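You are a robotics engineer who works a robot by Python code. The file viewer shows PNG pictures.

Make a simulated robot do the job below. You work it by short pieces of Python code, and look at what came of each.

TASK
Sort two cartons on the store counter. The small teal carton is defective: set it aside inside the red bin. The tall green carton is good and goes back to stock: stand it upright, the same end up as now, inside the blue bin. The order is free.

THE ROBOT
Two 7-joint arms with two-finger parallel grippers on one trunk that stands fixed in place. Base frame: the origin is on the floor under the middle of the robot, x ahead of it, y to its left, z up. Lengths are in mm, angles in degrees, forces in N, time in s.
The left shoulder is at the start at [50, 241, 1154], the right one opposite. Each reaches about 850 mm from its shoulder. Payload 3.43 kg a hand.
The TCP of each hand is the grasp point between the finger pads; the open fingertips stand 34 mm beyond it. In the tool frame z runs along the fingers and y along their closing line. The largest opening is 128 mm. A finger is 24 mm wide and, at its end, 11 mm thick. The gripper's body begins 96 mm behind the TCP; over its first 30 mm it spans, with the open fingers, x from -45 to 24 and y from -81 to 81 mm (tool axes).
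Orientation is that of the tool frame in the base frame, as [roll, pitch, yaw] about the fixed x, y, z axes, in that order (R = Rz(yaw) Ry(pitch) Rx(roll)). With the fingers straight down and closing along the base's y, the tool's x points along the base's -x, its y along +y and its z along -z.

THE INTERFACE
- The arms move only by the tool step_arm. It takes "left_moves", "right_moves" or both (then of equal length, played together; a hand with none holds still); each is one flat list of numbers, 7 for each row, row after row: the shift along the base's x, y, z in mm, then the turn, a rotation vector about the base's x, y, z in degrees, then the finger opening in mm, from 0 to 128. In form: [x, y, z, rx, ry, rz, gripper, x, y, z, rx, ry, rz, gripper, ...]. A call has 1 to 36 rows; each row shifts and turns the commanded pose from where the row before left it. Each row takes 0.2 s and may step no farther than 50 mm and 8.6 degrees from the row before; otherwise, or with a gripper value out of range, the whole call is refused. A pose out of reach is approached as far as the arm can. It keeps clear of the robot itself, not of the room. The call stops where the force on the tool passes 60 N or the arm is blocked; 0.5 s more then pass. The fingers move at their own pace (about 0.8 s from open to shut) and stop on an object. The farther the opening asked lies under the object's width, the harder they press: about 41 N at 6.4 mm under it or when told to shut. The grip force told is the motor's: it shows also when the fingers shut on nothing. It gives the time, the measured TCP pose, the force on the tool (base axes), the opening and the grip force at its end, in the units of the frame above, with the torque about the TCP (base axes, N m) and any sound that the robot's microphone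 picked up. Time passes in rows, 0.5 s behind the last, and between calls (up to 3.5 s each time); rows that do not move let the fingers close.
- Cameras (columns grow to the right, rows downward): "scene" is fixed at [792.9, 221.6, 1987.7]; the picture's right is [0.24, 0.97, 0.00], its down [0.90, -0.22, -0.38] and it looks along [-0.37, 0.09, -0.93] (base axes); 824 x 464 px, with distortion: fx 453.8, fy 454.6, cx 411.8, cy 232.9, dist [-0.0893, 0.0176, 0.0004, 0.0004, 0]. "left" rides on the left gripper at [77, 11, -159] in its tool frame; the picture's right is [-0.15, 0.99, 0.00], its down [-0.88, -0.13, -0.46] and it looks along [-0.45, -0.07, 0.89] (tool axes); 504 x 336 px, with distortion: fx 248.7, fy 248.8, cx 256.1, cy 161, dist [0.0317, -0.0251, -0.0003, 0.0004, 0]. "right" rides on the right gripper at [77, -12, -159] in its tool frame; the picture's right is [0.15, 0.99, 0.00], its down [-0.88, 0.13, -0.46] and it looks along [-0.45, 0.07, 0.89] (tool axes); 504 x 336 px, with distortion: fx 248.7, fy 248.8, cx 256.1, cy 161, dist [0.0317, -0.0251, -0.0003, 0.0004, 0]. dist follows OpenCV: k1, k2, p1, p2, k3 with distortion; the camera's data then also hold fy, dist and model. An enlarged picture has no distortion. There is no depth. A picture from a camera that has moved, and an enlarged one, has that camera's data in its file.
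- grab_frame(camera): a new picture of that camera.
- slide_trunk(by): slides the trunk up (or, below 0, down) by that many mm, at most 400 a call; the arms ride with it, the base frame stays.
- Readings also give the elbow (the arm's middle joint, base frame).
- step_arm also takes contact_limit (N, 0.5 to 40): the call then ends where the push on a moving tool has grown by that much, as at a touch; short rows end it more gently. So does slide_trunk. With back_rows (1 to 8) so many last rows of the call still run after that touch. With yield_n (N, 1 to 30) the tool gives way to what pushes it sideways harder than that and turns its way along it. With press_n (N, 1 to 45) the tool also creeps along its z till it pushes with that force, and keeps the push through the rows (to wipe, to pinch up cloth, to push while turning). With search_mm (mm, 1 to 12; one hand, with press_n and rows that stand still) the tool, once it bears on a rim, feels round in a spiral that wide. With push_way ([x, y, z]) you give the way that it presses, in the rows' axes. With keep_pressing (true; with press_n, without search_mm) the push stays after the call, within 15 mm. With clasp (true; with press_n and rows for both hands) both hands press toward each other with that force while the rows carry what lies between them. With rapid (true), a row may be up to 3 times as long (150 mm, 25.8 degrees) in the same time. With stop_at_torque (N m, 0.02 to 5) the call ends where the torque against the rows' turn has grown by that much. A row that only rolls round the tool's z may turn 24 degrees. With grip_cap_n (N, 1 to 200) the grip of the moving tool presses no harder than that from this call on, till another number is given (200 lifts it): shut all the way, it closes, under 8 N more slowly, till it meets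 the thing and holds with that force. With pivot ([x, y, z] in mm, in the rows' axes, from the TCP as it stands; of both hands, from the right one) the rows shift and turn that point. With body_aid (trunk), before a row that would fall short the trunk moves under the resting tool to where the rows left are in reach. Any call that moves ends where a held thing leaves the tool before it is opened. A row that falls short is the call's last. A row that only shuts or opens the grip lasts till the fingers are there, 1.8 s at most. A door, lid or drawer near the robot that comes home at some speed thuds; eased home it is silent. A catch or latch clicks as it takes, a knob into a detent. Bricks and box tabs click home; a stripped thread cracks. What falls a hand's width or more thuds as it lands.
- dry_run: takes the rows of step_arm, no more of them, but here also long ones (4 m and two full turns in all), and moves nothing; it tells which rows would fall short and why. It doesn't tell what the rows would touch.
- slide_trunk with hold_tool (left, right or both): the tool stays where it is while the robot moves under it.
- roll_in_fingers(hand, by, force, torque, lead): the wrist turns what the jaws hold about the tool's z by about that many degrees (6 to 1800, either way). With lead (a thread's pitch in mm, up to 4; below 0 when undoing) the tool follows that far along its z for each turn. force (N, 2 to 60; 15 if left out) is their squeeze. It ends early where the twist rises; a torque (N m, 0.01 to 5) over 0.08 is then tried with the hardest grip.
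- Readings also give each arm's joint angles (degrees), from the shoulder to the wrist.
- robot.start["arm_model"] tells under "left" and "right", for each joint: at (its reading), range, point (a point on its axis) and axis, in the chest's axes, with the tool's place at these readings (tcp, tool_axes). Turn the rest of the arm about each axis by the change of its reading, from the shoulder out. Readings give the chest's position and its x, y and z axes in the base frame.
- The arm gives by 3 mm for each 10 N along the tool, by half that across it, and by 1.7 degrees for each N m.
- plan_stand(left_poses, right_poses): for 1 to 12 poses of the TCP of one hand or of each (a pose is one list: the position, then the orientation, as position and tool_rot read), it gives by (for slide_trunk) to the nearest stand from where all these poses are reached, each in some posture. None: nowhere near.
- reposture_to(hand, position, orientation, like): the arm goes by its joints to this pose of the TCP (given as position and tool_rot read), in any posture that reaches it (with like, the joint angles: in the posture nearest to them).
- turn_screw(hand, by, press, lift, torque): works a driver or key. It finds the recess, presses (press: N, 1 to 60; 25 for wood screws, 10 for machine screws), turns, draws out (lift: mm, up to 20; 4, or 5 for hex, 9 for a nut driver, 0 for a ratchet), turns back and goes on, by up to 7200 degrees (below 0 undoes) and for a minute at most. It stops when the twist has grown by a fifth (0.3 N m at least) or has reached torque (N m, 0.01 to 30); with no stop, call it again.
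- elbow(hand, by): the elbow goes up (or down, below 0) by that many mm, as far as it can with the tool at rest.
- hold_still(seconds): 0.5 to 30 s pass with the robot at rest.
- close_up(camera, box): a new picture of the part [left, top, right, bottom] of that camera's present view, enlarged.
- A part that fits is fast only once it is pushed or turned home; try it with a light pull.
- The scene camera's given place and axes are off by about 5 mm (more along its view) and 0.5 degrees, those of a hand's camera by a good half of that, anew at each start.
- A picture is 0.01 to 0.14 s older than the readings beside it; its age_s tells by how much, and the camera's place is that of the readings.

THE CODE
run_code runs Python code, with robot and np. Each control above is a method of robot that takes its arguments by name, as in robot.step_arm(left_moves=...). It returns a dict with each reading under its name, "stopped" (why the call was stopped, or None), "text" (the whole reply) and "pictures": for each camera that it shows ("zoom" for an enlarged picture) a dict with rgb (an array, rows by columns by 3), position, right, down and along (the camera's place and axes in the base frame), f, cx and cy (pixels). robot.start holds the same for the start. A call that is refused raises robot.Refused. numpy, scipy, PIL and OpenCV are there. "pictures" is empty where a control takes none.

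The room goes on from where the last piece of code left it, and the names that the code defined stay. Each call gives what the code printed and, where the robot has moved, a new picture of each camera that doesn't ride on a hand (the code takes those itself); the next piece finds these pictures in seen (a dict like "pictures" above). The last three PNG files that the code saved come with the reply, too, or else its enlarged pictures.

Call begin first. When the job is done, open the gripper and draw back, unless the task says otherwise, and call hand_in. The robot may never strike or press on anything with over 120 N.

Request:
begin()

```text
The code runs in /workdir/runs/start0.
clock: 0.0
left_position: [379.6, 504.9, 1187.6]
left_tool_rot: [-180.0, 0.1, -180.0]
left_ft_force: [0.4, 0.2, -0.3]
left_wrist_torque: [-0.03, 0.02, -0.02]
left_width: 128.1
left_finger_force: 0.0
left_joint angles: [-8.1, 124.4, 21.0, 77.3, 122.1, -106.3, 1.0]
left_elbow: [95.1, 494.1, 1329.1]
right_position: [370.9, 27.3, 1150.8]
right_tool_rot: [-180.0, 0.0, -180.0]
right_ft_force: [-0.8, 0.2, 0.7]
right_wrist_torque: [0.0, 0.01, -0.02]
right_width: 127.9
right_finger_force: 0.0
right_joint angles: [115.3, 6.0, -76.5, 84.2, -65.5, 107.2, -95.0]
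right_elbow: [330.4, -251.2, 1291.1]
trunk travel left (down, up): [-325.0, 76.0]
chest position: [0.6, -0.8, 1154.7]
chest axes: [[1.0, 0.0, 0.0], [0.0, 1.0, 0.0], [0.0, 0.0, 1.0]]
at 0 s; pictures: scene
```

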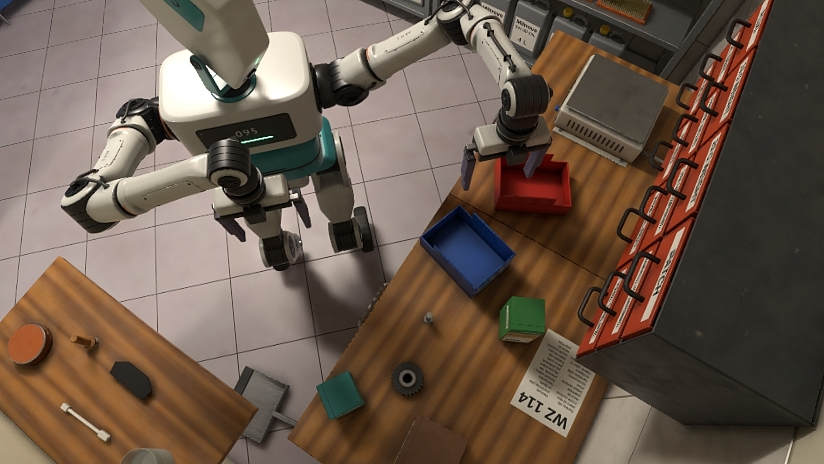

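```python
from PIL import Image
import cv2
print(robot.start.keys())
print(robot.start['arm_model'])
p=robot.start['pictures']['scene']
print({k:v for k,v in p.items() if k!='rgb'})
def save(pic,name,s=1):
    im=Image.fromarray(pic['rgb'])
    if s!=1: im=im.resize((int(im.width*s),int(im.height*s)),Image.LANCZOS)
    im.save(name)
L0=robot.grab_frame(camera='left')['pictures']['left']; save(L0,'l.png',2)
R0=robot.grab_frame(camera='right')['pictures']['right']; save(R0,'r.png',2)
Z=robot.close_up(camera='scene',box=[280,130,640,464])['pictures']['zoom']; save(Z,'z.png')
print({k:v for k,v in L0.items() if k!='rgb'})
print({k:v for k,v in Z.items() if k!='rgb'},Z['rgb'].shape)
```

```text
dict_keys(['stopped', 'text', 'clock', 'left_position', 'left_tool_rot', 'left_ft_force', 'left_wrist_torque', 'left_width', 'left_finger_force', 'left_joint angles', 'left_elbow', 'right_position', 'right_tool_rot', 'right_ft_force', 'right_wrist_torque', 'right_width', 'right_finger_force', 'right_joint angles', 'right_elbow', 'trunk travel left (down, up)', 'chest position', 'chest axes', 'pictures', 'arm_model'])
{'left': {'at': [-8.07, 124.4, 21.0, 77.34, 122.11, -106.29, 0.99], 'range': [[-66.0, 170.0], [-23.0, 147.0], [-147.0, 147.0], [2.0, 144.0], [-164.0, 164.0], [-115.0, 115.0], [-172.0, 172.0]], 'point': [[50.0, 176.8, 0.0], [50.0, 241.2, 0.0], [57.4, 317.9, 52.0], [93.9, 492.9, 176.6], [183.3, 508.3, 213.8], [379.1, 504.9, 271.0], [379.1, 504.9, 216.0]], 'axis': [[0.0, -1.0, 0.0], [0.9901, 0.0, -0.1404], [-0.0793, -0.8251, -0.5593], [0.2468, 0.5274, -0.813], [-0.9597, 0.0167, -0.2805], [-0.0173, -0.9998, -0.0001], [0.0, -0.0001, 1.0]], 'slides': [False, False, False, False, False, False, False], 'tcp': [379.1, 504.9, 35.0], 'tool_axes': [[-1.0, 0.0, 0.0], [0.0, 1.0, 0.0001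], [0.0, 0.0001, -1.0]]}, 'right': {'at': [115.29, 6.01, -76.5, 84.24, -65.47, 107.19, -95.0], 'range': [[-66.0, 170.0], [-23.0, 147.0], [-147.0, 147.0], [2.0, 144.0], [-164.0, 164.0], [-115.0, 115.0], [-172.0, 172.0]], 'point': [[50.0, -176.7, 0.0], [50.0, -241.1, 0.0], [133.6, -250.9, 39.5], [328.6, -254.3, 136.8], [354.4, -166.9, 173.1], [371.3, 27.2, 233.5], [371.3, 27.2, 178.5]], 'axis': [[0.0, -1.0, 0.0], [0.4271, 0.0, -0.9042], [0.8992, -0.1047, 0.4248], [-0.4374, -0.2322, 0.8688], [0.0825, 0.9516, 0.2959], [-0.9962, 0.0866, -0.0006], [0.0006, 0.0003, -1.0]], 'slides': [False, False, False, False, False, False, False], 'tcp': [371.4, 27.3, -2.5], 'tool_axes': [[-1.0, -0.0006, -0.0006], [-0.0006, 1.0, 0.0003], [0.0006, 0.0003, -1.0]]}}
{'position': array([ 792.9,  221.6, 1987.7]), 'right': array([0.2372, 0.9715, 0.    ]), 'down': array([ 0.8988, -0.2195, -0.3794]), 'along': array([-0.3686,  0.09  , -0.9252]), 'f': 453.8, 'cx': 411.8, 'cy': 232.9, 'fy': 454.6, 'dist': array([-0.0893,  0.0176,  0.0004,  0.0004,  0.    ]), 'model': 'radial', 'age_s': 0.067}
{'position': array([ 302.8,  515.8, 1349.3]), 'right': array([0.1466, 0.9892, 0.002 ]), 'down': array([ 0.8804, -0.1314,  0.4555]), 'along': array([ 0.4509, -0.0649, -0.8902]), 'f': 248.7, 'cx': 256.1, 'cy': 161.0, 'fy': 248.8, 'dist': array([ 0.0317, -0.0251, -0.0003,  0.0004,  0.    ]), 'model': 'radial', 'age_s': 0.025}
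{'position': array([ 792.9,  221.6, 1987.7]), 'right': array([0.2372, 0.9715, 0.    ]), 'down': array([ 0.8988, -0.2195, -0.3794]), 'along': array([-0.3686,  0.09  , -0.9252]), 'f': 602.1, 'cx': 343.9, 'cy': 139.9, 'age_s': 0.067} (460, 824, 3)
at 0 s; pictures: l.png, r.png, z.png
```

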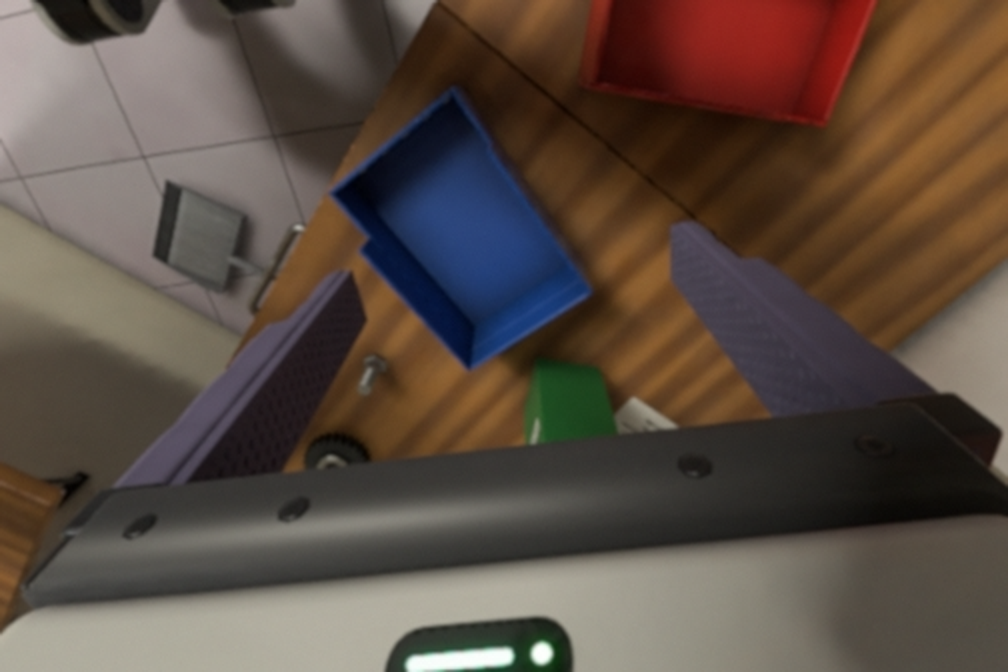

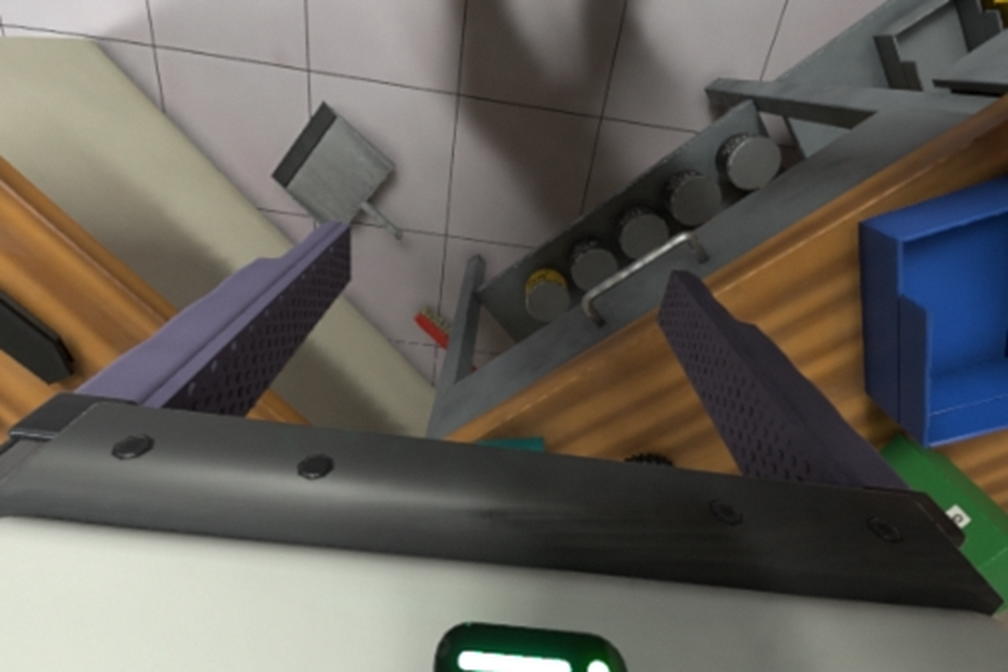

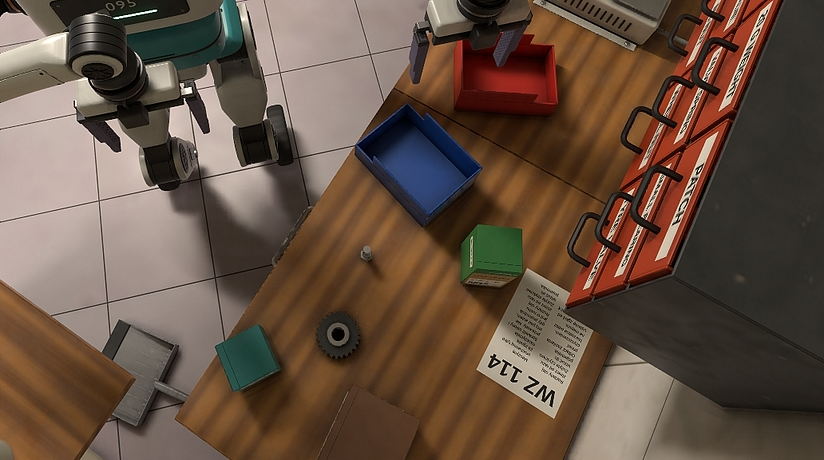

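```python
Zg=robot.close_up(camera='scene',box=[455,278,595,358])['pictures']['zoom']; save(Zg,'zg.png')
Zt=robot.close_up(camera='scene',box=[275,356,415,436])['pictures']['zoom']; save(Zt,'zt.png')
Zb=robot.close_up(camera='scene',box=[380,150,640,300])['pictures']['zoom']; save(Zb,'zb.png')
for Zx in (Zg,Zt,Zb): print({k:v for k,v in Zx.items() if k!='rgb'},Zx['rgb'].shape)
```

```text
{'position': array([ 792.9,  221.6, 1987.7]), 'right': array([0.2372, 0.9715, 0.    ]), 'down': array([ 0.8988, -0.2195, -0.3794]), 'along': array([-0.3686,  0.09  , -0.9252]), 'f': 2534.4, 'cx': -231.1, 'cy': -251.7, 'age_s': 0.067} (460, 824, 3)
{'position': array([ 792.9,  221.6, 1987.7]), 'right': array([0.2372, 0.9715, 0.    ]), 'down': array([ 0.8988, -0.2195, -0.3794]), 'along': array([-0.3686,  0.09  , -0.9252]), 'f': 2475.4, 'cx': 786.1, 'cy': -674.6, 'age_s': 0.067} (460, 824, 3)
{'position': array([ 792.9,  221.6, 1987.7]), 'right': array([0.2372, 0.9715, 0.    ]), 'down': array([ 0.8988, -0.2195, -0.3794]), 'along': array([-0.3686,  0.09  , -0.9252]), 'f': 1360.0, 'cx': 109.0, 'cy': 254.4, 'age_s': 0.067} (460, 824, 3)
at 0 s; pictures: zg.png, zt.png, zb.png
```

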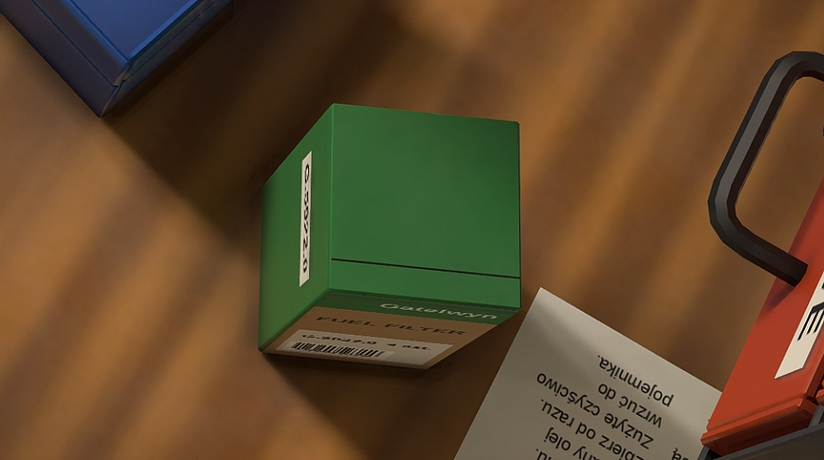

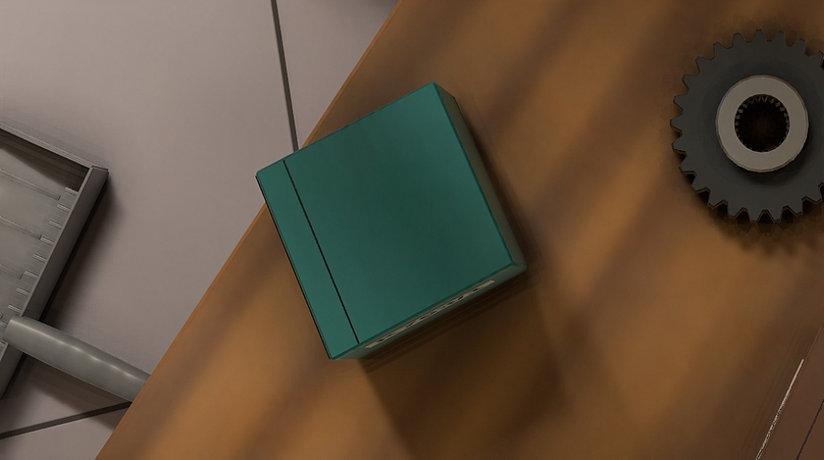

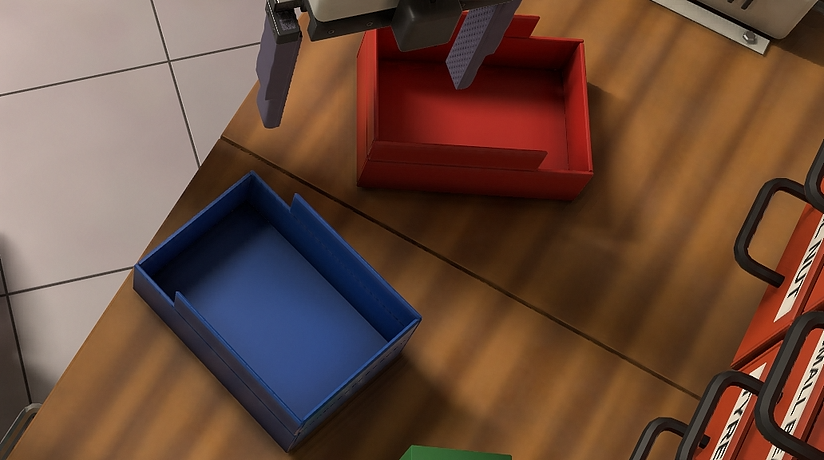

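```python
from scipy.spatial.transform import Rotation as Rot
np.set_printoptions(precision=1,suppress=True)
def ray(p,u,v,s=1):
    u=(u+.5)/s-.5; v=(v+.5)/s-.5
    if 'dist' in p:
        K=np.array([[p['f'],0,p['cx']],[0,p.get('fy',p['f']),p['cy']],[0,0,1]])
        x,y=cv2.undistortPoints(np.array([[[u,v]]],float),K,np.array(p['dist']))[0,0]
    else: x,y=(u-p['cx'])/p['f'],(v-p['cy'])/p['f']
    d=np.array(p['along'])+x*np.array(p['right'])+y*np.array(p['down'])
    return np.array(p['position'],float),d/np.linalg.norm(d)
def onz(r,z):
    o,d=r; return o+d*(z-o[2])/d[2]
def tri(*rs):
    A=np.zeros((3,3));b=np.zeros(3)
    for o,d in rs:
        M=np.eye(3)-np.outer(d,d);A+=M;b+=M@o
    X=np.linalg.solve(A,b)
    return X,np.array([np.linalg.norm(np.cross(X-o,d)) for o,d in rs])
def proj(p,X,s=1):
    X=np.atleast_2d(X)-np.array(p['position'])
    c=np.stack([X@np.array(p['right']),X@np.array(p['down']),X@np.array(p['along'])],1)
    K=np.array([[p['f'],0,p['cx']],[0,p.get('fy',p['f']),p['cy']],[0,0,1]])
    uv=cv2.projectPoints(c,np.zeros(3),np.zeros(3),K,np.array(p.get('dist',np.zeros(5)),float))[0][:,0]
    return (uv+.5)*s-.5
for n,a,b in [('b1',(251,173),(455,88)),('b2',(135,266),(333,192)),('b3',(420,319),(591,291)),('b4',(302,423),(471,368)),('seam',(222,137),(439,2)),('r',(592,172),(826,124))]:
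    print(n,*tri(ray(Zb,*a),ray(L0,*b,2)))
print('b2',*tri(ray(Zb,135,266),ray(L0,333,192,2),ray(R0,900,242,2)))
print('b4',*tri(ray(Zb,302,423),ray(L0,471,368,2)))
print('g1',*tri(ray(Zg,334,103),ray(L0,538,361,2)))
print('g2',*tri(ray(Zg,519,122),ray(L0,601,367,2)))
print('t',*tri(ray(Zt,435,82),ray(R0,543,437,2)))
```

```text
b1 [312.1 468.2 897.3] [0.7 0.7]
b2 [377.1 345.9 904.8] [0.2 0.2]
b3 [490.4 559.1 936.4] [1.2 1.2]
b4 [552.4 438.3 940.6] [0.6 0.6]
seam [247.4 463.  847.9] [1.2 1.2]
r [384.4 764.5 902.3] [3.2 3.2]
b2 [377.7 347.7 911.8] [3.1 2.  2.3]
b4 [552.4 438.3 940.6] [0.6 0.6]
g1 [579.7 514.1 908.9] [12.1 12.1]
g2 [605.  585.6 899.9] [18.3 18.3]
t [655.9 100.9 874.7] [2.2 2.2]
at 0 s; pictures: none, as the robot has not moved
```

```python
print('g bottom', *tri(ray(Zg,261,188),ray(L0,538,361,2)))
for zt in (840,848,856):
    print('table',zt)
    B=[onz(ray(Zg,*a),zt) for a in [(261,188),(259,350),(427,369)]]
    print(B, np.linalg.norm(B[0]-B[1]),np.linalg.norm(B[2]-B[1]))
    print('L',onz(ray(L0,538,361,2),zt),onz(ray(L0,601,367,2),zt))
    for b,a in zip(B,[(334,103),(329,289),(521,307)]):
        print(tri(ray(Zg,*a),(b,np.array([0,0,1.]))))
    B=[onz(ray(Zt,*a),zt) for a in [(454,97),(527,269),(361,358)]]
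    print(B, np.linalg.norm(B[0]-B[1]),np.linalg.norm(B[2]-B[1]))
    for b,a in zip(B,[(435,82),(514,263),(331,359)]):
        print(tri(ray(Zt,*a),(b,np.array([0,0,1.]))))
```

```text
g bottom [603.9 498.7 858.2] [3.1 3.1]
table 840
[array([600. , 500.2, 840. ]), array([669.3, 476.8, 840. ]), array([695. , 546.8, 840. ])] 73.17850561615907 74.58231941147541
L [616.4 501.  840. ] [636. 575. 840.]
(array([600.4, 500.5, 997.9]), array([0.5, 0.5]))
(array([669.5, 476.9, 991.3]), array([0.2, 0.2]))
(array([694.6, 546.7, 993.8]), array([0.3, 0.3]))
[array([660.6, 102. , 840. ]), array([738.4, 119.3, 840. ]), array([756.5,  43.2, 840. ])] 79.66748293821487 78.19881175534279
(array([660.5, 102.1, 905.9]), array([0.2, 0.2]))
(array([738. , 119.5, 898. ]), array([0.4, 0.4]))
(array([756.4,  43.2, 915.5]), array([0., 0.]))
table 848
[array([601.3, 498.2, 848. ]), array([670.2, 475. , 848. ]), array([695.6, 544.6, 848. ])] 72.66841757492068 74.06244613858895
L [611.5 501.3 848. ] [630.8 574.1 848. ]
(array([ 601.7,  498.5, 1004.8]), array([0.5, 0.5]))
(array([670.3, 475.1, 998.2]), array([0.2, 0.2]))
(array([ 695.3,  544.5, 1000.7]), array([0.3, 0.3]))
[array([661.5, 102.8, 848. ]), array([738.8, 120. , 848. ]), array([756.7,  44.5, 848. ])] 79.1121637228226 77.65372985759706
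(array([661.4, 102.9, 913.5]), array([0.2, 0.2]))
(array([738.4, 120.2, 905.6]), array([0.4, 0.4]))
(array([756.7,  44.5, 923. ]), array([0., 0.]))
table 856
[array([602.6, 496.3, 856. ]), array([671. , 473.2, 856. ]), array([696.3, 542.3, 856. ])] 72.15832953368233 73.54257286570255
L [606.6 501.5 856. ] [625.5 573.2 856. ]
(array([ 603. ,  496.6, 1011.7]), array([0.5, 0.5]))
(array([ 671.2,  473.3, 1005.1]), array([0.2, 0.2]))
(array([ 696. ,  542.2, 1007.6]), array([0.3, 0.3]))
[array([662.5, 103.6, 856. ]), array([739.1, 120.7, 856. ]), array([757. ,  45.7, 856. ])] 78.55684450743034 77.10864795985138
(array([662.4, 103.8, 921. ]), array([0.2, 0.2]))
(array([738.8, 120.9, 913.2]), array([0.4, 0.4]))
(array([756.9,  45.7, 930.4]), array([0., 0.]))
at 0 s; pictures: none, as the robot has not moved
```

```python
S0=robot.start['pictures']['scene']
zt=852
c0=onz(ray(Zg,701,450),zt); print('cab corner',c0)
print('top',tri(ray(S0,652,333),(c0,np.array([0,0,1.]))))
ht=tri(ray(S0,652,333),(c0,np.array([0,0,1.])))[0][2]
print(onz(ray(S0,772,2),ht),onz(ray(S0,822,425),ht))
print('bottom edge',onz(ray(S0,640,212),zt),onz(ray(S0,610,285),zt))
for z in (880,900,950): print('handle',z,onz(ray(Zg,712,205),z),onz(ray(Zg,785,60),z))
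print('red bottom',[onz(ray(Zb,*a),zt) for a in [(357,186),(575,200)]])
print('red top',[onz(ray(Zb,*a),905) for a in [(592,172),(584,40)]],[onz(ray(Zb,*a),940) for a in [(368,155),(546,152),(539,17)]])
print('blue bottom',[onz(ray(Zb,*a),zt) for a in [(134,288),(290,451)]])
print('gear',onz(ray(S0,407,379),865),'bolt',onz(ray(S0,428,318),860))
Zc=robot.close_up(camera='scene',box=[470,20,790,240])['pictures']['zoom']; save(Zc,'zc.png')
Zd=robot.close_up(camera='scene',box=[490,190,770,400])['pictures']['zoom']; save(Zd,'zd.png')
```

```text
cab corner [757.1 647.7 852. ]
top (array([ 761.5,  648. , 1230. ]), array([4.5, 4.5]))
[  97.1 1322.6 1230. ] [ 983.4  871.5 1230. ]
bottom edge [431.2 972.4 852. ] [607.4 803.  852. ]
handle 880 [660.9 680.9 880. ] [607.2 737.3 880. ]
handle 900 [663.3 672.6 900. ] [610.5 728.  900. ]
handle 950 [669.3 651.9 950. ] [618.9 704.8 950. ]
red bottom [array([328.5, 570.3, 852. ]), array([389.5, 760.3, 852. ])]
red top [array([386.3, 759.6, 905. ]), array([258.1, 802. , 905. ])] [array([338.6, 561.4, 940. ]), array([372.2, 710.8, 940. ]), array([243.4, 752.8, 940. ])]
blue bottom [array([377.3, 346.1, 852. ]), array([552.9, 439. , 852. ])]
gear [707.5 230.6 865. ] bolt [576.3 316.2 860. ]
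at 0 s; pictures: zc.png, zd.png
```

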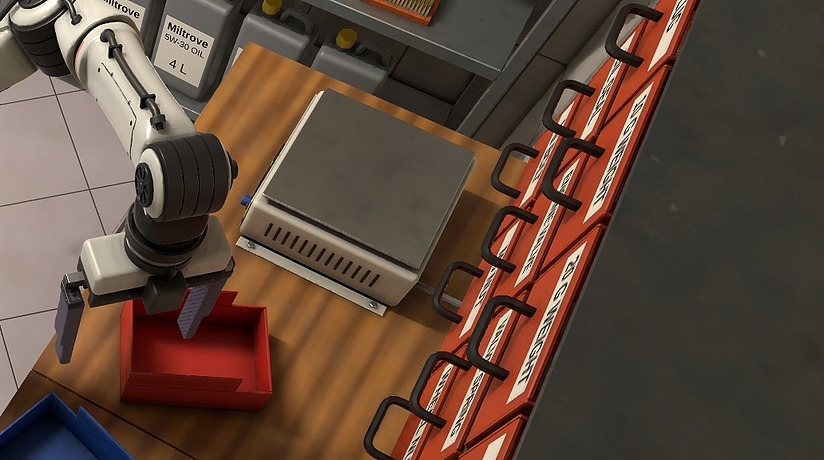

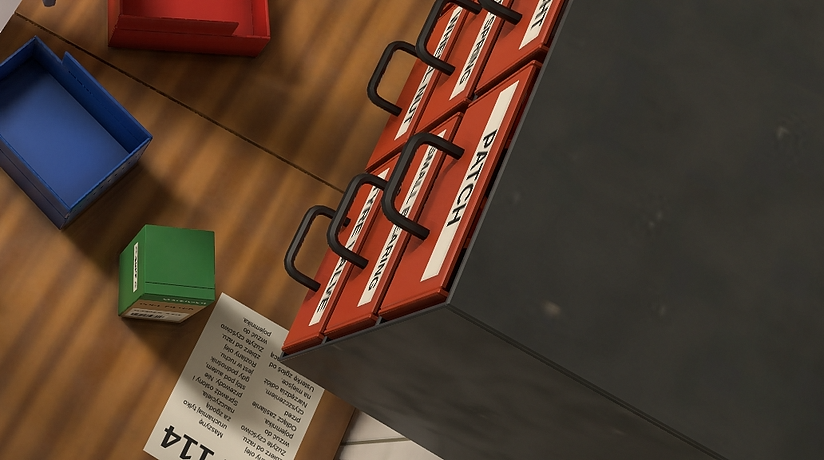

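```python
st=dict(robot.start)
RD=np.diag([-1.,1,-1])
def ori(h,t): return Rot.from_euler('z',h,degrees=True)*Rot.from_euler('y',-t,degrees=True)*Rot.from_matrix(RD)
def cur(hand): return np.array(st[hand+'_position'],float),Rot.from_euler('xyz',st[hand+'_tool_rot'],degrees=True)
def rows(p0,R0_,p1,R1,g,step=30,astep=5):
    d=np.array(p1,float)-p0; rv=(R1*R0_.inv()).as_rotvec(degrees=True)
    n=max(1,int(np.ceil(max(np.linalg.norm(d)/step,np.linalg.norm(rv)/astep))))
    return [list(d/n)+list(rv/n)+[g]]*n
def path(hand,wps,g,step=30,astep=5):
    p,R=cur(hand);out=[]
    for q,Q in wps:
        out+=rows(p,R,q,Q,g,step,astep);p,R=np.array(q,float),Q
    return out
def flat(r): return [float(x) for a in r for x in a]
def dry(hand,wps,g=128):
    r=robot.dry_run(**{hand+'_moves':flat(path(hand,wps,g,150,25))}); print(r['text'])
def show(r,hand):
    print('stopped:',r['stopped'],{k[len(hand)+1:]:v for k,v in r.items() if k.startswith(hand)})
def go(hand,wps,g,step=30,astep=5,**kw):
    rs=path(hand,wps,g,step,astep)
    for i in range(0,len(rs),36):
        r=robot.step_arm(**{hand+'_moves':flat(rs[i:i+36])},**kw); st.update(r)
        if r['stopped']: break
    show(r,hand); return r
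G=np.array([648,520,975.])
for h in (-19,71):
  for t in (20,30):
    print('---',h,t)
    dry('left',[((580,480,1120),ori(h,t)),((G[0]-30*np.cos(np.radians(h)),G[1]-30*np.sin(np.radians(h)),1060),ori(h,t)),(G,ori(h,t)),(G+[0,0,30],ori(h,t)),((570,490,1110),ori(h,t)),((433,453,1110),ori(27,t)),((433,453,975),ori(27,t))])
print('right');dry('right',[((330,-280,1170),ori(0,0))])
```

```text
--- -19 20
left hand would fall short: row 4, 5 (row 4: joint 1, 5 at its end (1 is at the shoulder); short by 23.0 mm and 0.0 degrees; another posture of the arm reaches the last pose; with body_aid the robot looks for a place from which the rows are in reach)
--- -19 30
every row is in reach
--- 71 20
left hand would fall short: row 4, 5, 6 (row 4: joint 1, 2 at its end (1 is at the shoulder); short by 19.0 mm and 0.0 degrees; another posture of the arm reaches the last pose; with body_aid the robot looks for a place from which the rows are in reach)
--- 71 30
left hand would fall short: row 6, 7 (row 6: joint 1, 2 at its end (1 is at the shoulder); short by 45.0 mm and 0.0 degrees; another posture of the arm reaches the last pose; with body_aid the robot looks for a place from which the rows are in reach)
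right
every row is in reach
at 0 s; pictures: scene
```

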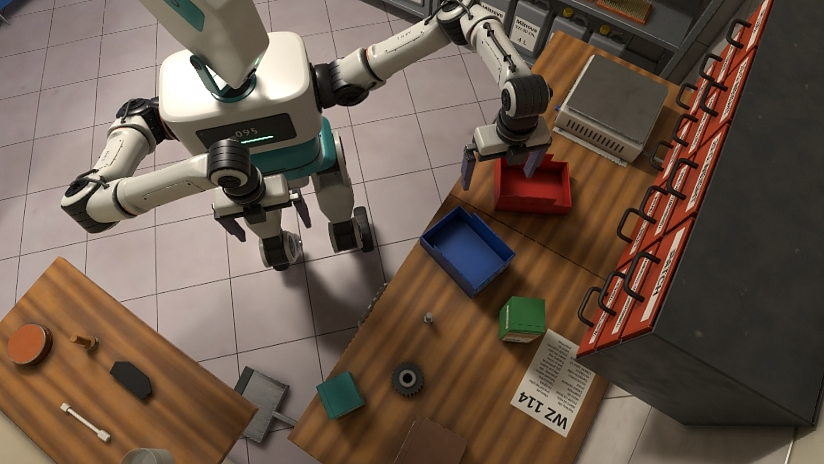

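```python
r=go('right',[((330,-280,1170),ori(0,0))],128)
r=go('left',[((570,520,1130),ori(-19,30))],128)
L1=robot.grab_frame(camera='left')['pictures']['left']; save(L1,'l.png',2)
print(r['chest position'])
```

```text
stopped: None {'position': [330.3, -280.2, 1168.5], 'tool_rot': [179.9, 0.0, -179.9], 'ft_force': [0.8, 0.0, -0.2], 'wrist_torque': [-0.01, 0.0, -0.04], 'width': 127.9, 'finger_force': 0.1, 'joint angles': [136.2, 60.0, -95.1, 110.5, -54.2, 113.3, -123.0], 'elbow': [171.0, -500.2, 1275.9], "joints allow a turn about the tool's z of": [310.0, -50.0]}
stopped: None {'position': [571.1, 519.4, 1131.5], 'tool_rot': [-180.0, 30.0, 161.0], 'ft_force': [-0.1, 0.5, -0.4], 'wrist_torque': [0.03, 0.01, 0.05], 'width': 128.1, 'finger_force': 0.0, 'joint angles': [-36.9, 122.5, 36.6, 60.0, 128.6, -71.7, -28.6], 'elbow': [166.8, 495.7, 1284.2], "joints allow a turn about the tool's z of": [140.0, -210.0]}
[-0.5, 0.2, 1152.2]
at 6 s; pictures: scene, l.png
```

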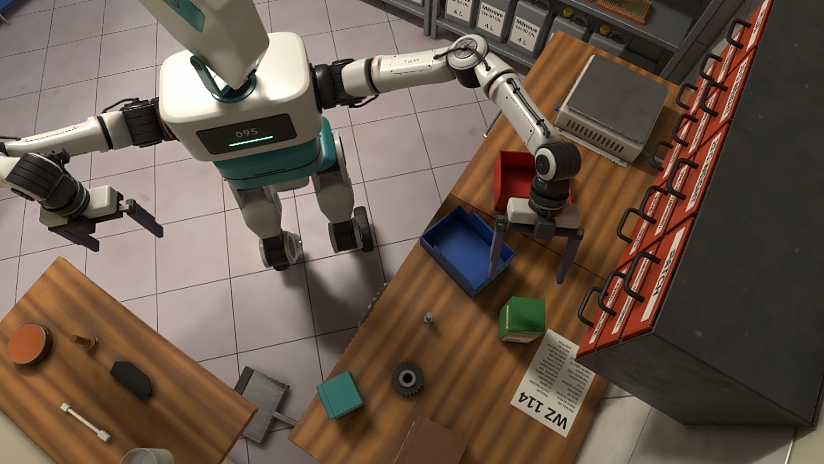

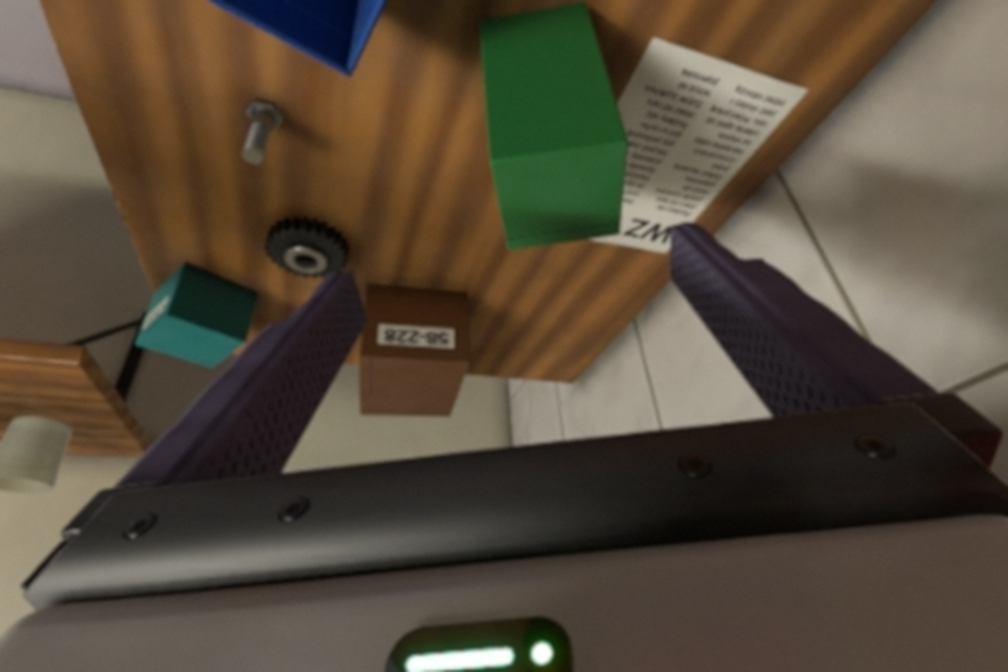

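```python
T=[]
for a,b in [((334,103),(492,158)),((519,122),(628,140)),((521,307),(618,234)),((329,289),(508,250))]:
    X,e=tri(ray(Zg,*a),ray(L1,*b,2));T.append(X);print(X,e)
T=np.array(T);print(T.mean(0),[np.degrees(np.arctan2(*(T[i]-T[j])[[1,0]])) for i,j in [(3,0),(2,1),(1,0),(2,3)]],[np.linalg.norm(T[i]-T[j]) for i,j in [(3,0),(2,1),(1,0),(2,3)]])
print('bottom',tri(ray(Zg,261,188),ray(L1,481,20,2)),tri(ray(Zg,261,188),ray(L1,481,20,2),ray(L0,538,361,2)))
print('paper',tri(ray(Zg,541,288),ray(L1,655,38,2)),tri(ray(Zg,541,288),ray(L1,655,38,2),ray(L0,635,397,2)))
print('b4',tri(ray(Zb,302,423),ray(L0,471,368,2),ray(L1,350,74,2)))
for a,b in [((435,82),(168,312)),((514,263),(213,367))]: print('teal?',tri(ray(Zt,*a),ray(L1,*b,2)))
Zl=robot.close_up(camera='left',box=[200,0,380,135])['pictures']['zoom']; save(Zl,'zl.png')
Zl2=robot.close_up(camera='left',box=[50,115,170,195])['pictures']['zoom']; save(Zl2,'zl2.png')
Zr=robot.close_up(camera='scene',box=[460,130,620,230])['pictures']['zoom']; save(Zr,'zr.png')
```

```text
[ 601.9  499.2 1003.6] [0. 0.]
[ 627.   568.7 1004.4] [1.1 1.1]
[ 695.7  543.5 1005.7] [0.8 0.8]
[ 671.7  473.5 1006.2] [0.3 0.3]
[ 649.1  521.2 1005. ] [np.float64(-20.202792082221), np.float64(-20.124686962614135), np.float64(70.11473774556936), np.float64(71.0485996393378)] [np.float64(74.45492805131809), np.float64(73.21450753683904), np.float64(73.91209995088941), np.float64(74.02534790314404)]
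bottom (array([602.3, 497.8, 851.8]), array([0.6, 0.6])) (array([603.1, 499. , 856.3]), array([2.7, 2.2, 3.8]))
paper (array([675. , 606.2, 852.7]), array([1.9, 1.9])) (array([675.1, 607.8, 853.4]), array([3.6, 0.4, 3.3]))
b4 (array([552.1, 437.2, 943.5]), array([0.8, 2.3, 2.2]))
teal? (array([663.2, 104.7, 927.1]), array([0.2, 0.2]))
teal? (array([729.9, 118.4, 964.7]), array([13.3, 13.3]))
at 6 s; pictures: zl.png, zl2.png, zr.png
```

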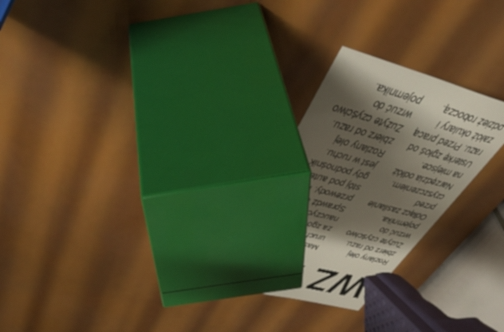

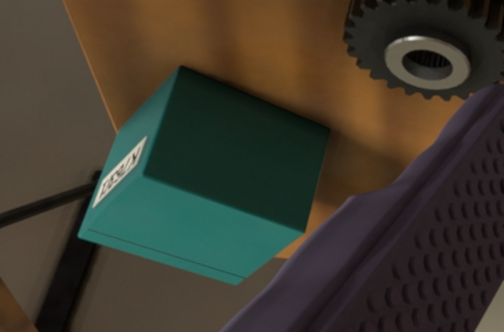

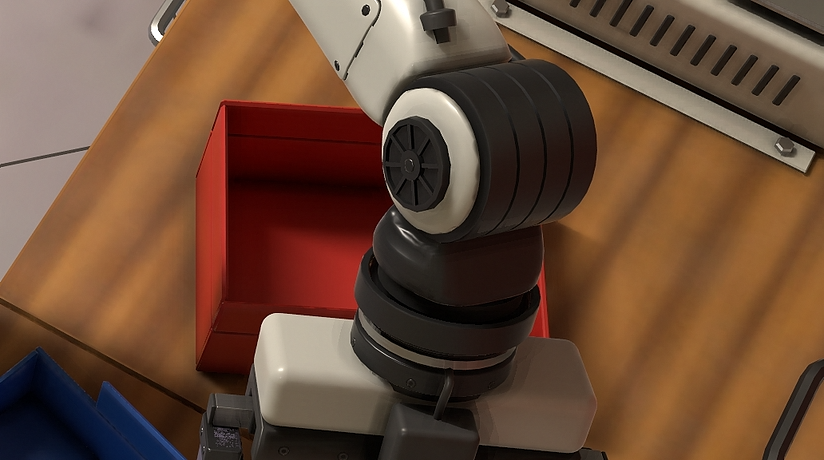

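```python
TT=[]
for a,b in [((435,82),(145,174)),((514,263),(305,232)),((331,359),(238,284)),((256,174),(78,236))]:
    X,e=tri(ray(Zt,*a),ray(Zl2,*b));TT.append(X);print(X,e)
TT=np.array(TT);print(TT.mean(0))
RG=ori(-19.8,30);G=np.array([649,521,980.]);zg=RG.apply([0,0,1])
r=go('left',[(G-75*zg,RG)],128,step=20)
L2=robot.grab_frame(camera='left')['pictures']['left']
def overlay(p,pts,name,s=2):
    im=cv2.resize(p['rgb'],None,fx=s,fy=s,interpolation=cv2.INTER_CUBIC).copy()
    for u,v in proj(p,pts,s): cv2.circle(im,(int(round(u)),int(round(v))),3,(255,0,255),1)
    Image.fromarray(im).save(name)
overlay(L2,np.vstack([T,G]),'l.png')
```

```text
[663.7 105.1 929.7] [0.5 0.5]
[739.5 122.9 929.9] [0.4 0.4]
[757.9  46.4 930. ] [1.3 1.3]
[681.5  28.  930.4] [0.1 0.1]
[710.7  75.6 930. ]
stopped: None {'position': [612.6, 534.6, 1044.4], 'tool_rot': [-179.9, 29.9, 160.6], 'ft_force': [0.5, -0.2, 0.1], 'wrist_torque': [-0.01, -0.01, 0.01], 'width': 128.1, 'finger_force': 0.1, 'joint angles': [-55.0, 125.5, 40.6, 50.1, 135.0, -63.8, -37.4], 'elbow': [216.3, 486.9, 1250.9], "joints allow a turn about the tool's z of": [140.0, -220.0]}
at 7 s; pictures: scene, l.png
```

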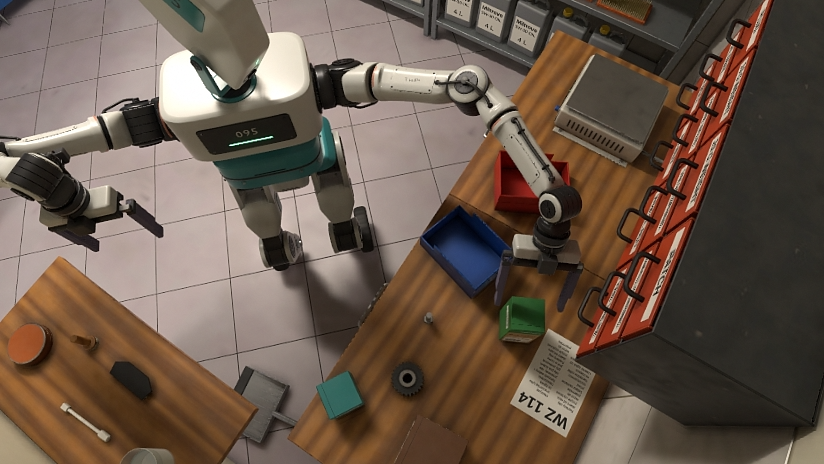

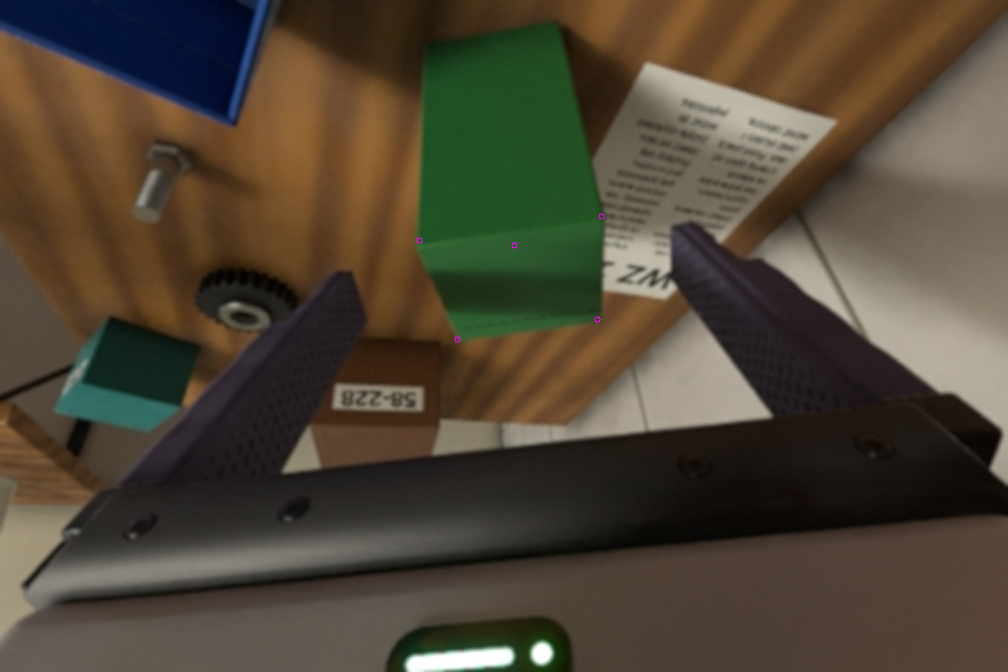

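```python
dry('left',[(G,RG),(G+[0,0,30],RG)])
r=go('left',[(G,RG)],110,step=10,contact_limit=8)
L3=robot.grab_frame(camera='left')['pictures']['left'];overlay(L3,np.vstack([T,G]),'l.png')
```

```text
every row is in reach
stopped: None {'position': [648.0, 520.0, 980.5], 'tool_rot': [-179.9, 29.9, 159.9], 'ft_force': [0.1, -0.3, -0.1], 'wrist_torque': [0.0, 0.0, 0.04], 'width': 109.9, 'finger_force': 0.2, 'joint angles': [-67.6, 132.0, 39.1, 41.9, 146.0, -57.0, -43.8], 'elbow': [257.4, 464.2, 1224.7], "joints allow a turn about the tool's z of": [130.0, -220.0]}
at 11 s; pictures: scene, l.png
```

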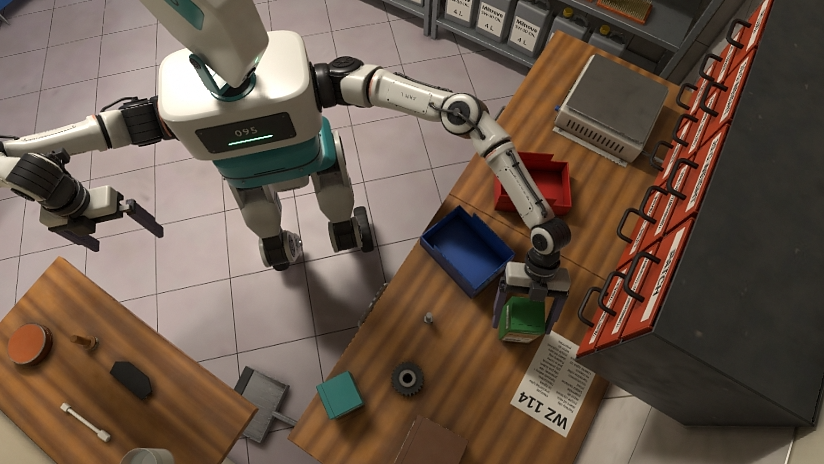

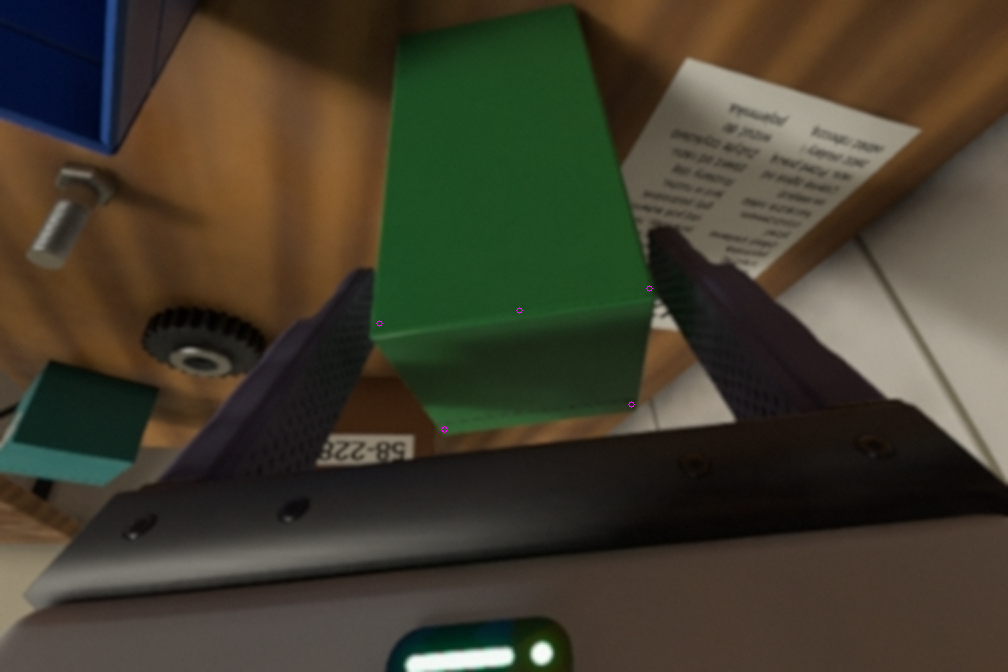

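```python
r=robot.step_arm(left_moves=[0,0,0,0,0,0,0]*4,grip_cap_n=20);st.update(r);show(r,'left')
r=robot.hold_still(seconds=0.6);st.update(r);show(r,'left')
pG,RGm=cur('left')
if 66<st['left_width']<80:
    r=go('left',[(pG+[0,0,25],RGm)],0,step=6)
    r=robot.hold_still(seconds=0.6);st.update(r);show(r,'left')
L4=robot.grab_frame(camera='left')['pictures']['left'];save(L4,'l.png',2)
Zx=robot.close_up(camera='scene',box=[440,250,620,360])['pictures']['zoom']; save(Zx,'z.png')
```

```text
stopped: None {'position': [648.1, 519.8, 980.6], 'tool_rot': [-179.9, 29.9, 159.9], 'ft_force': [-0.2, 0.0, 1.4], 'mean force': [0.0, 0.05, 0.02], 'wrist_torque': [0.02, -0.02, 0.01], 'width': 74.8, 'finger_force': 19.2, 'joint angles': [-67.6, 132.2, 38.5, 41.8, 146.6, -57.0, -44.0], 'elbow': [258.6, 462.9, 1223.8], "joints allow a turn about the tool's z of": [120.0, -220.0]}
stopped: None {'position': [648.0, 519.8, 980.5], 'tool_rot': [-180.0, 29.9, 159.9], 'ft_force': [0.1, -1.0, 1.7], 'mean force': [-0.48, -0.81, 1.51], 'wrist_torque': [-0.04, 0.04, 0.04], 'width': 74.8, 'finger_force': 18.8, 'joint angles': [-67.5, 132.1, 38.5, 41.8, 146.6, -56.9, -44.0], 'elbow': [258.6, 462.9, 1223.8]}
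stopped: None {'position': [647.9, 521.3, 1004.8], 'tool_rot': [180.0, 29.9, 159.8], 'ft_force': [0.4, -0.2, -1.4], 'wrist_torque': [0.0, -0.03, 0.02], 'width': 74.8, 'finger_force': 19.3, 'joint angles': [-65.0, 132.6, 38.5, 40.8, 145.7, -59.9, -43.2], 'elbow': [253.7, 462.7, 1234.5], "joints allow a turn about the tool's z of": [130.0, -220.0]}
stopped: None {'position': [647.6, 522.6, 1005.2], 'tool_rot': [180.0, 29.9, 159.8], 'ft_force': [-0.2, -0.5, -1.1], 'mean force': [0.16, -0.04, -1.4], 'wrist_torque': [0.04, 0.0, -0.01], 'width': 74.8, 'finger_force': 19.0, 'joint angles': [-65.2, 132.6, 38.5, 40.7, 145.7, -59.9, -43.3], 'elbow': [253.7, 462.7, 1234.5]}
at 16 s; pictures: scene, l.png, z.png
```

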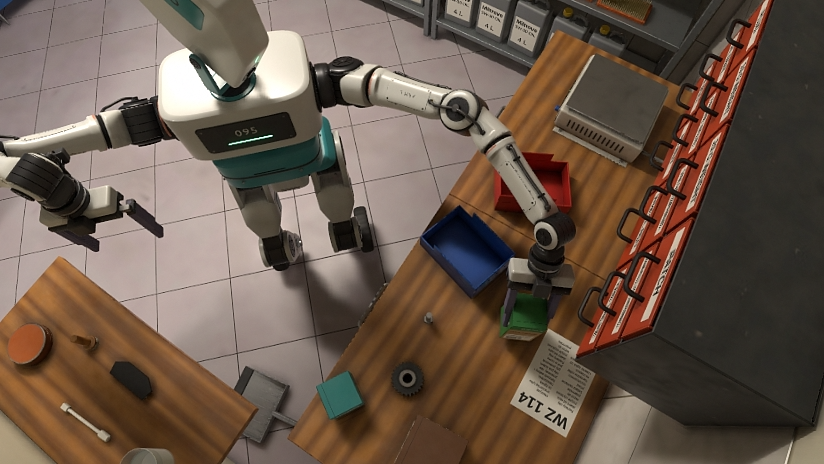

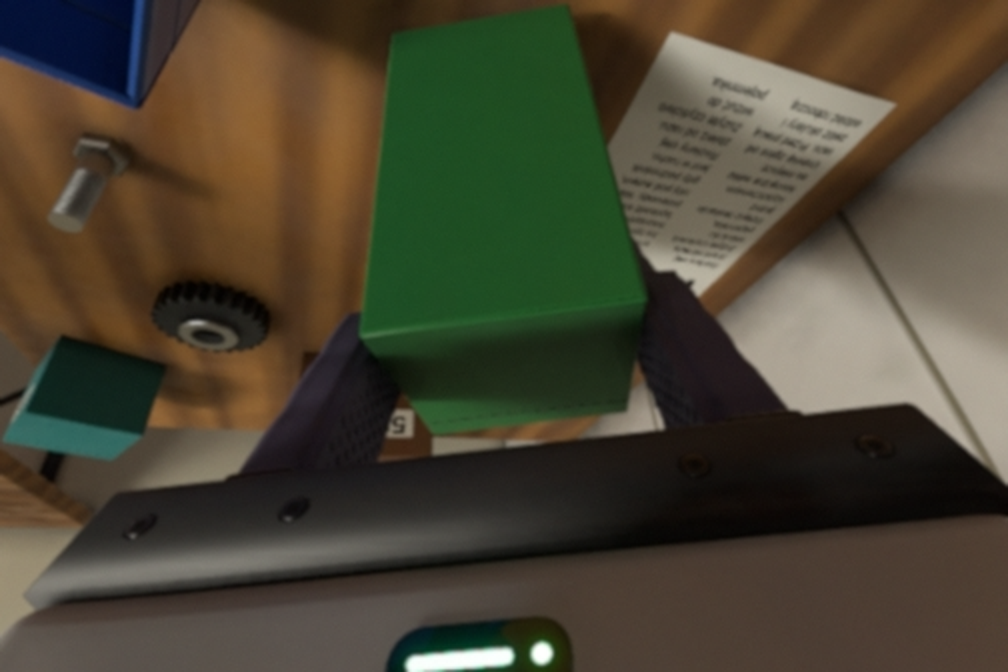

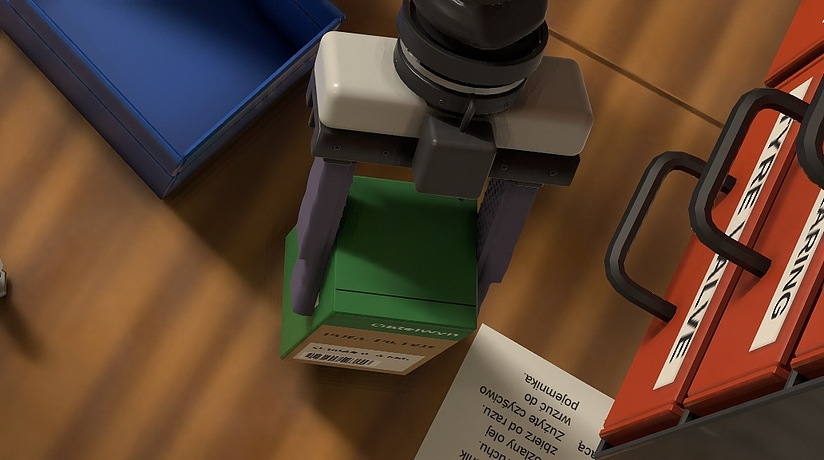

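```python
RB=ori(27.3,30)
w=[((635,520,1060),RG),((600,510,1115),RG),((435,454,1115),RB)]
dry('left',w+[((435,454,980),RB)],0)
r=go('left',w,0,step=20,astep=4)
L5=robot.grab_frame(camera='left')['pictures']['left']
BB=np.array([[312.1,468.2,900],[377.1,345.9,904],[490.4,559.1,940],[552.4,438.3,942]])
overlay(L5,BB,'l.png')
Zx=robot.close_up(camera='scene',box=[380,170,580,310])['pictures']['zoom']; save(Zx,'z.png')
```

```text
every row is in reach
stopped: None {'position': [433.8, 451.2, 1113.9], 'tool_rot': [179.8, 30.4, -152.8], 'ft_force': [0.1, 0.6, -2.2], 'wrist_torque': [-0.05, 0.0, -0.01], 'width': 74.8, 'finger_force': 18.9, 'joint angles': [8.0, 132.9, -2.8, 115.7, 107.0, -58.5, 53.7], 'elbow': [40.7, 469.6, 1366.0], "joints allow a turn about the tool's z of": [230.0, -120.0]}
at 20 s; pictures: scene, l.png, z.png
```

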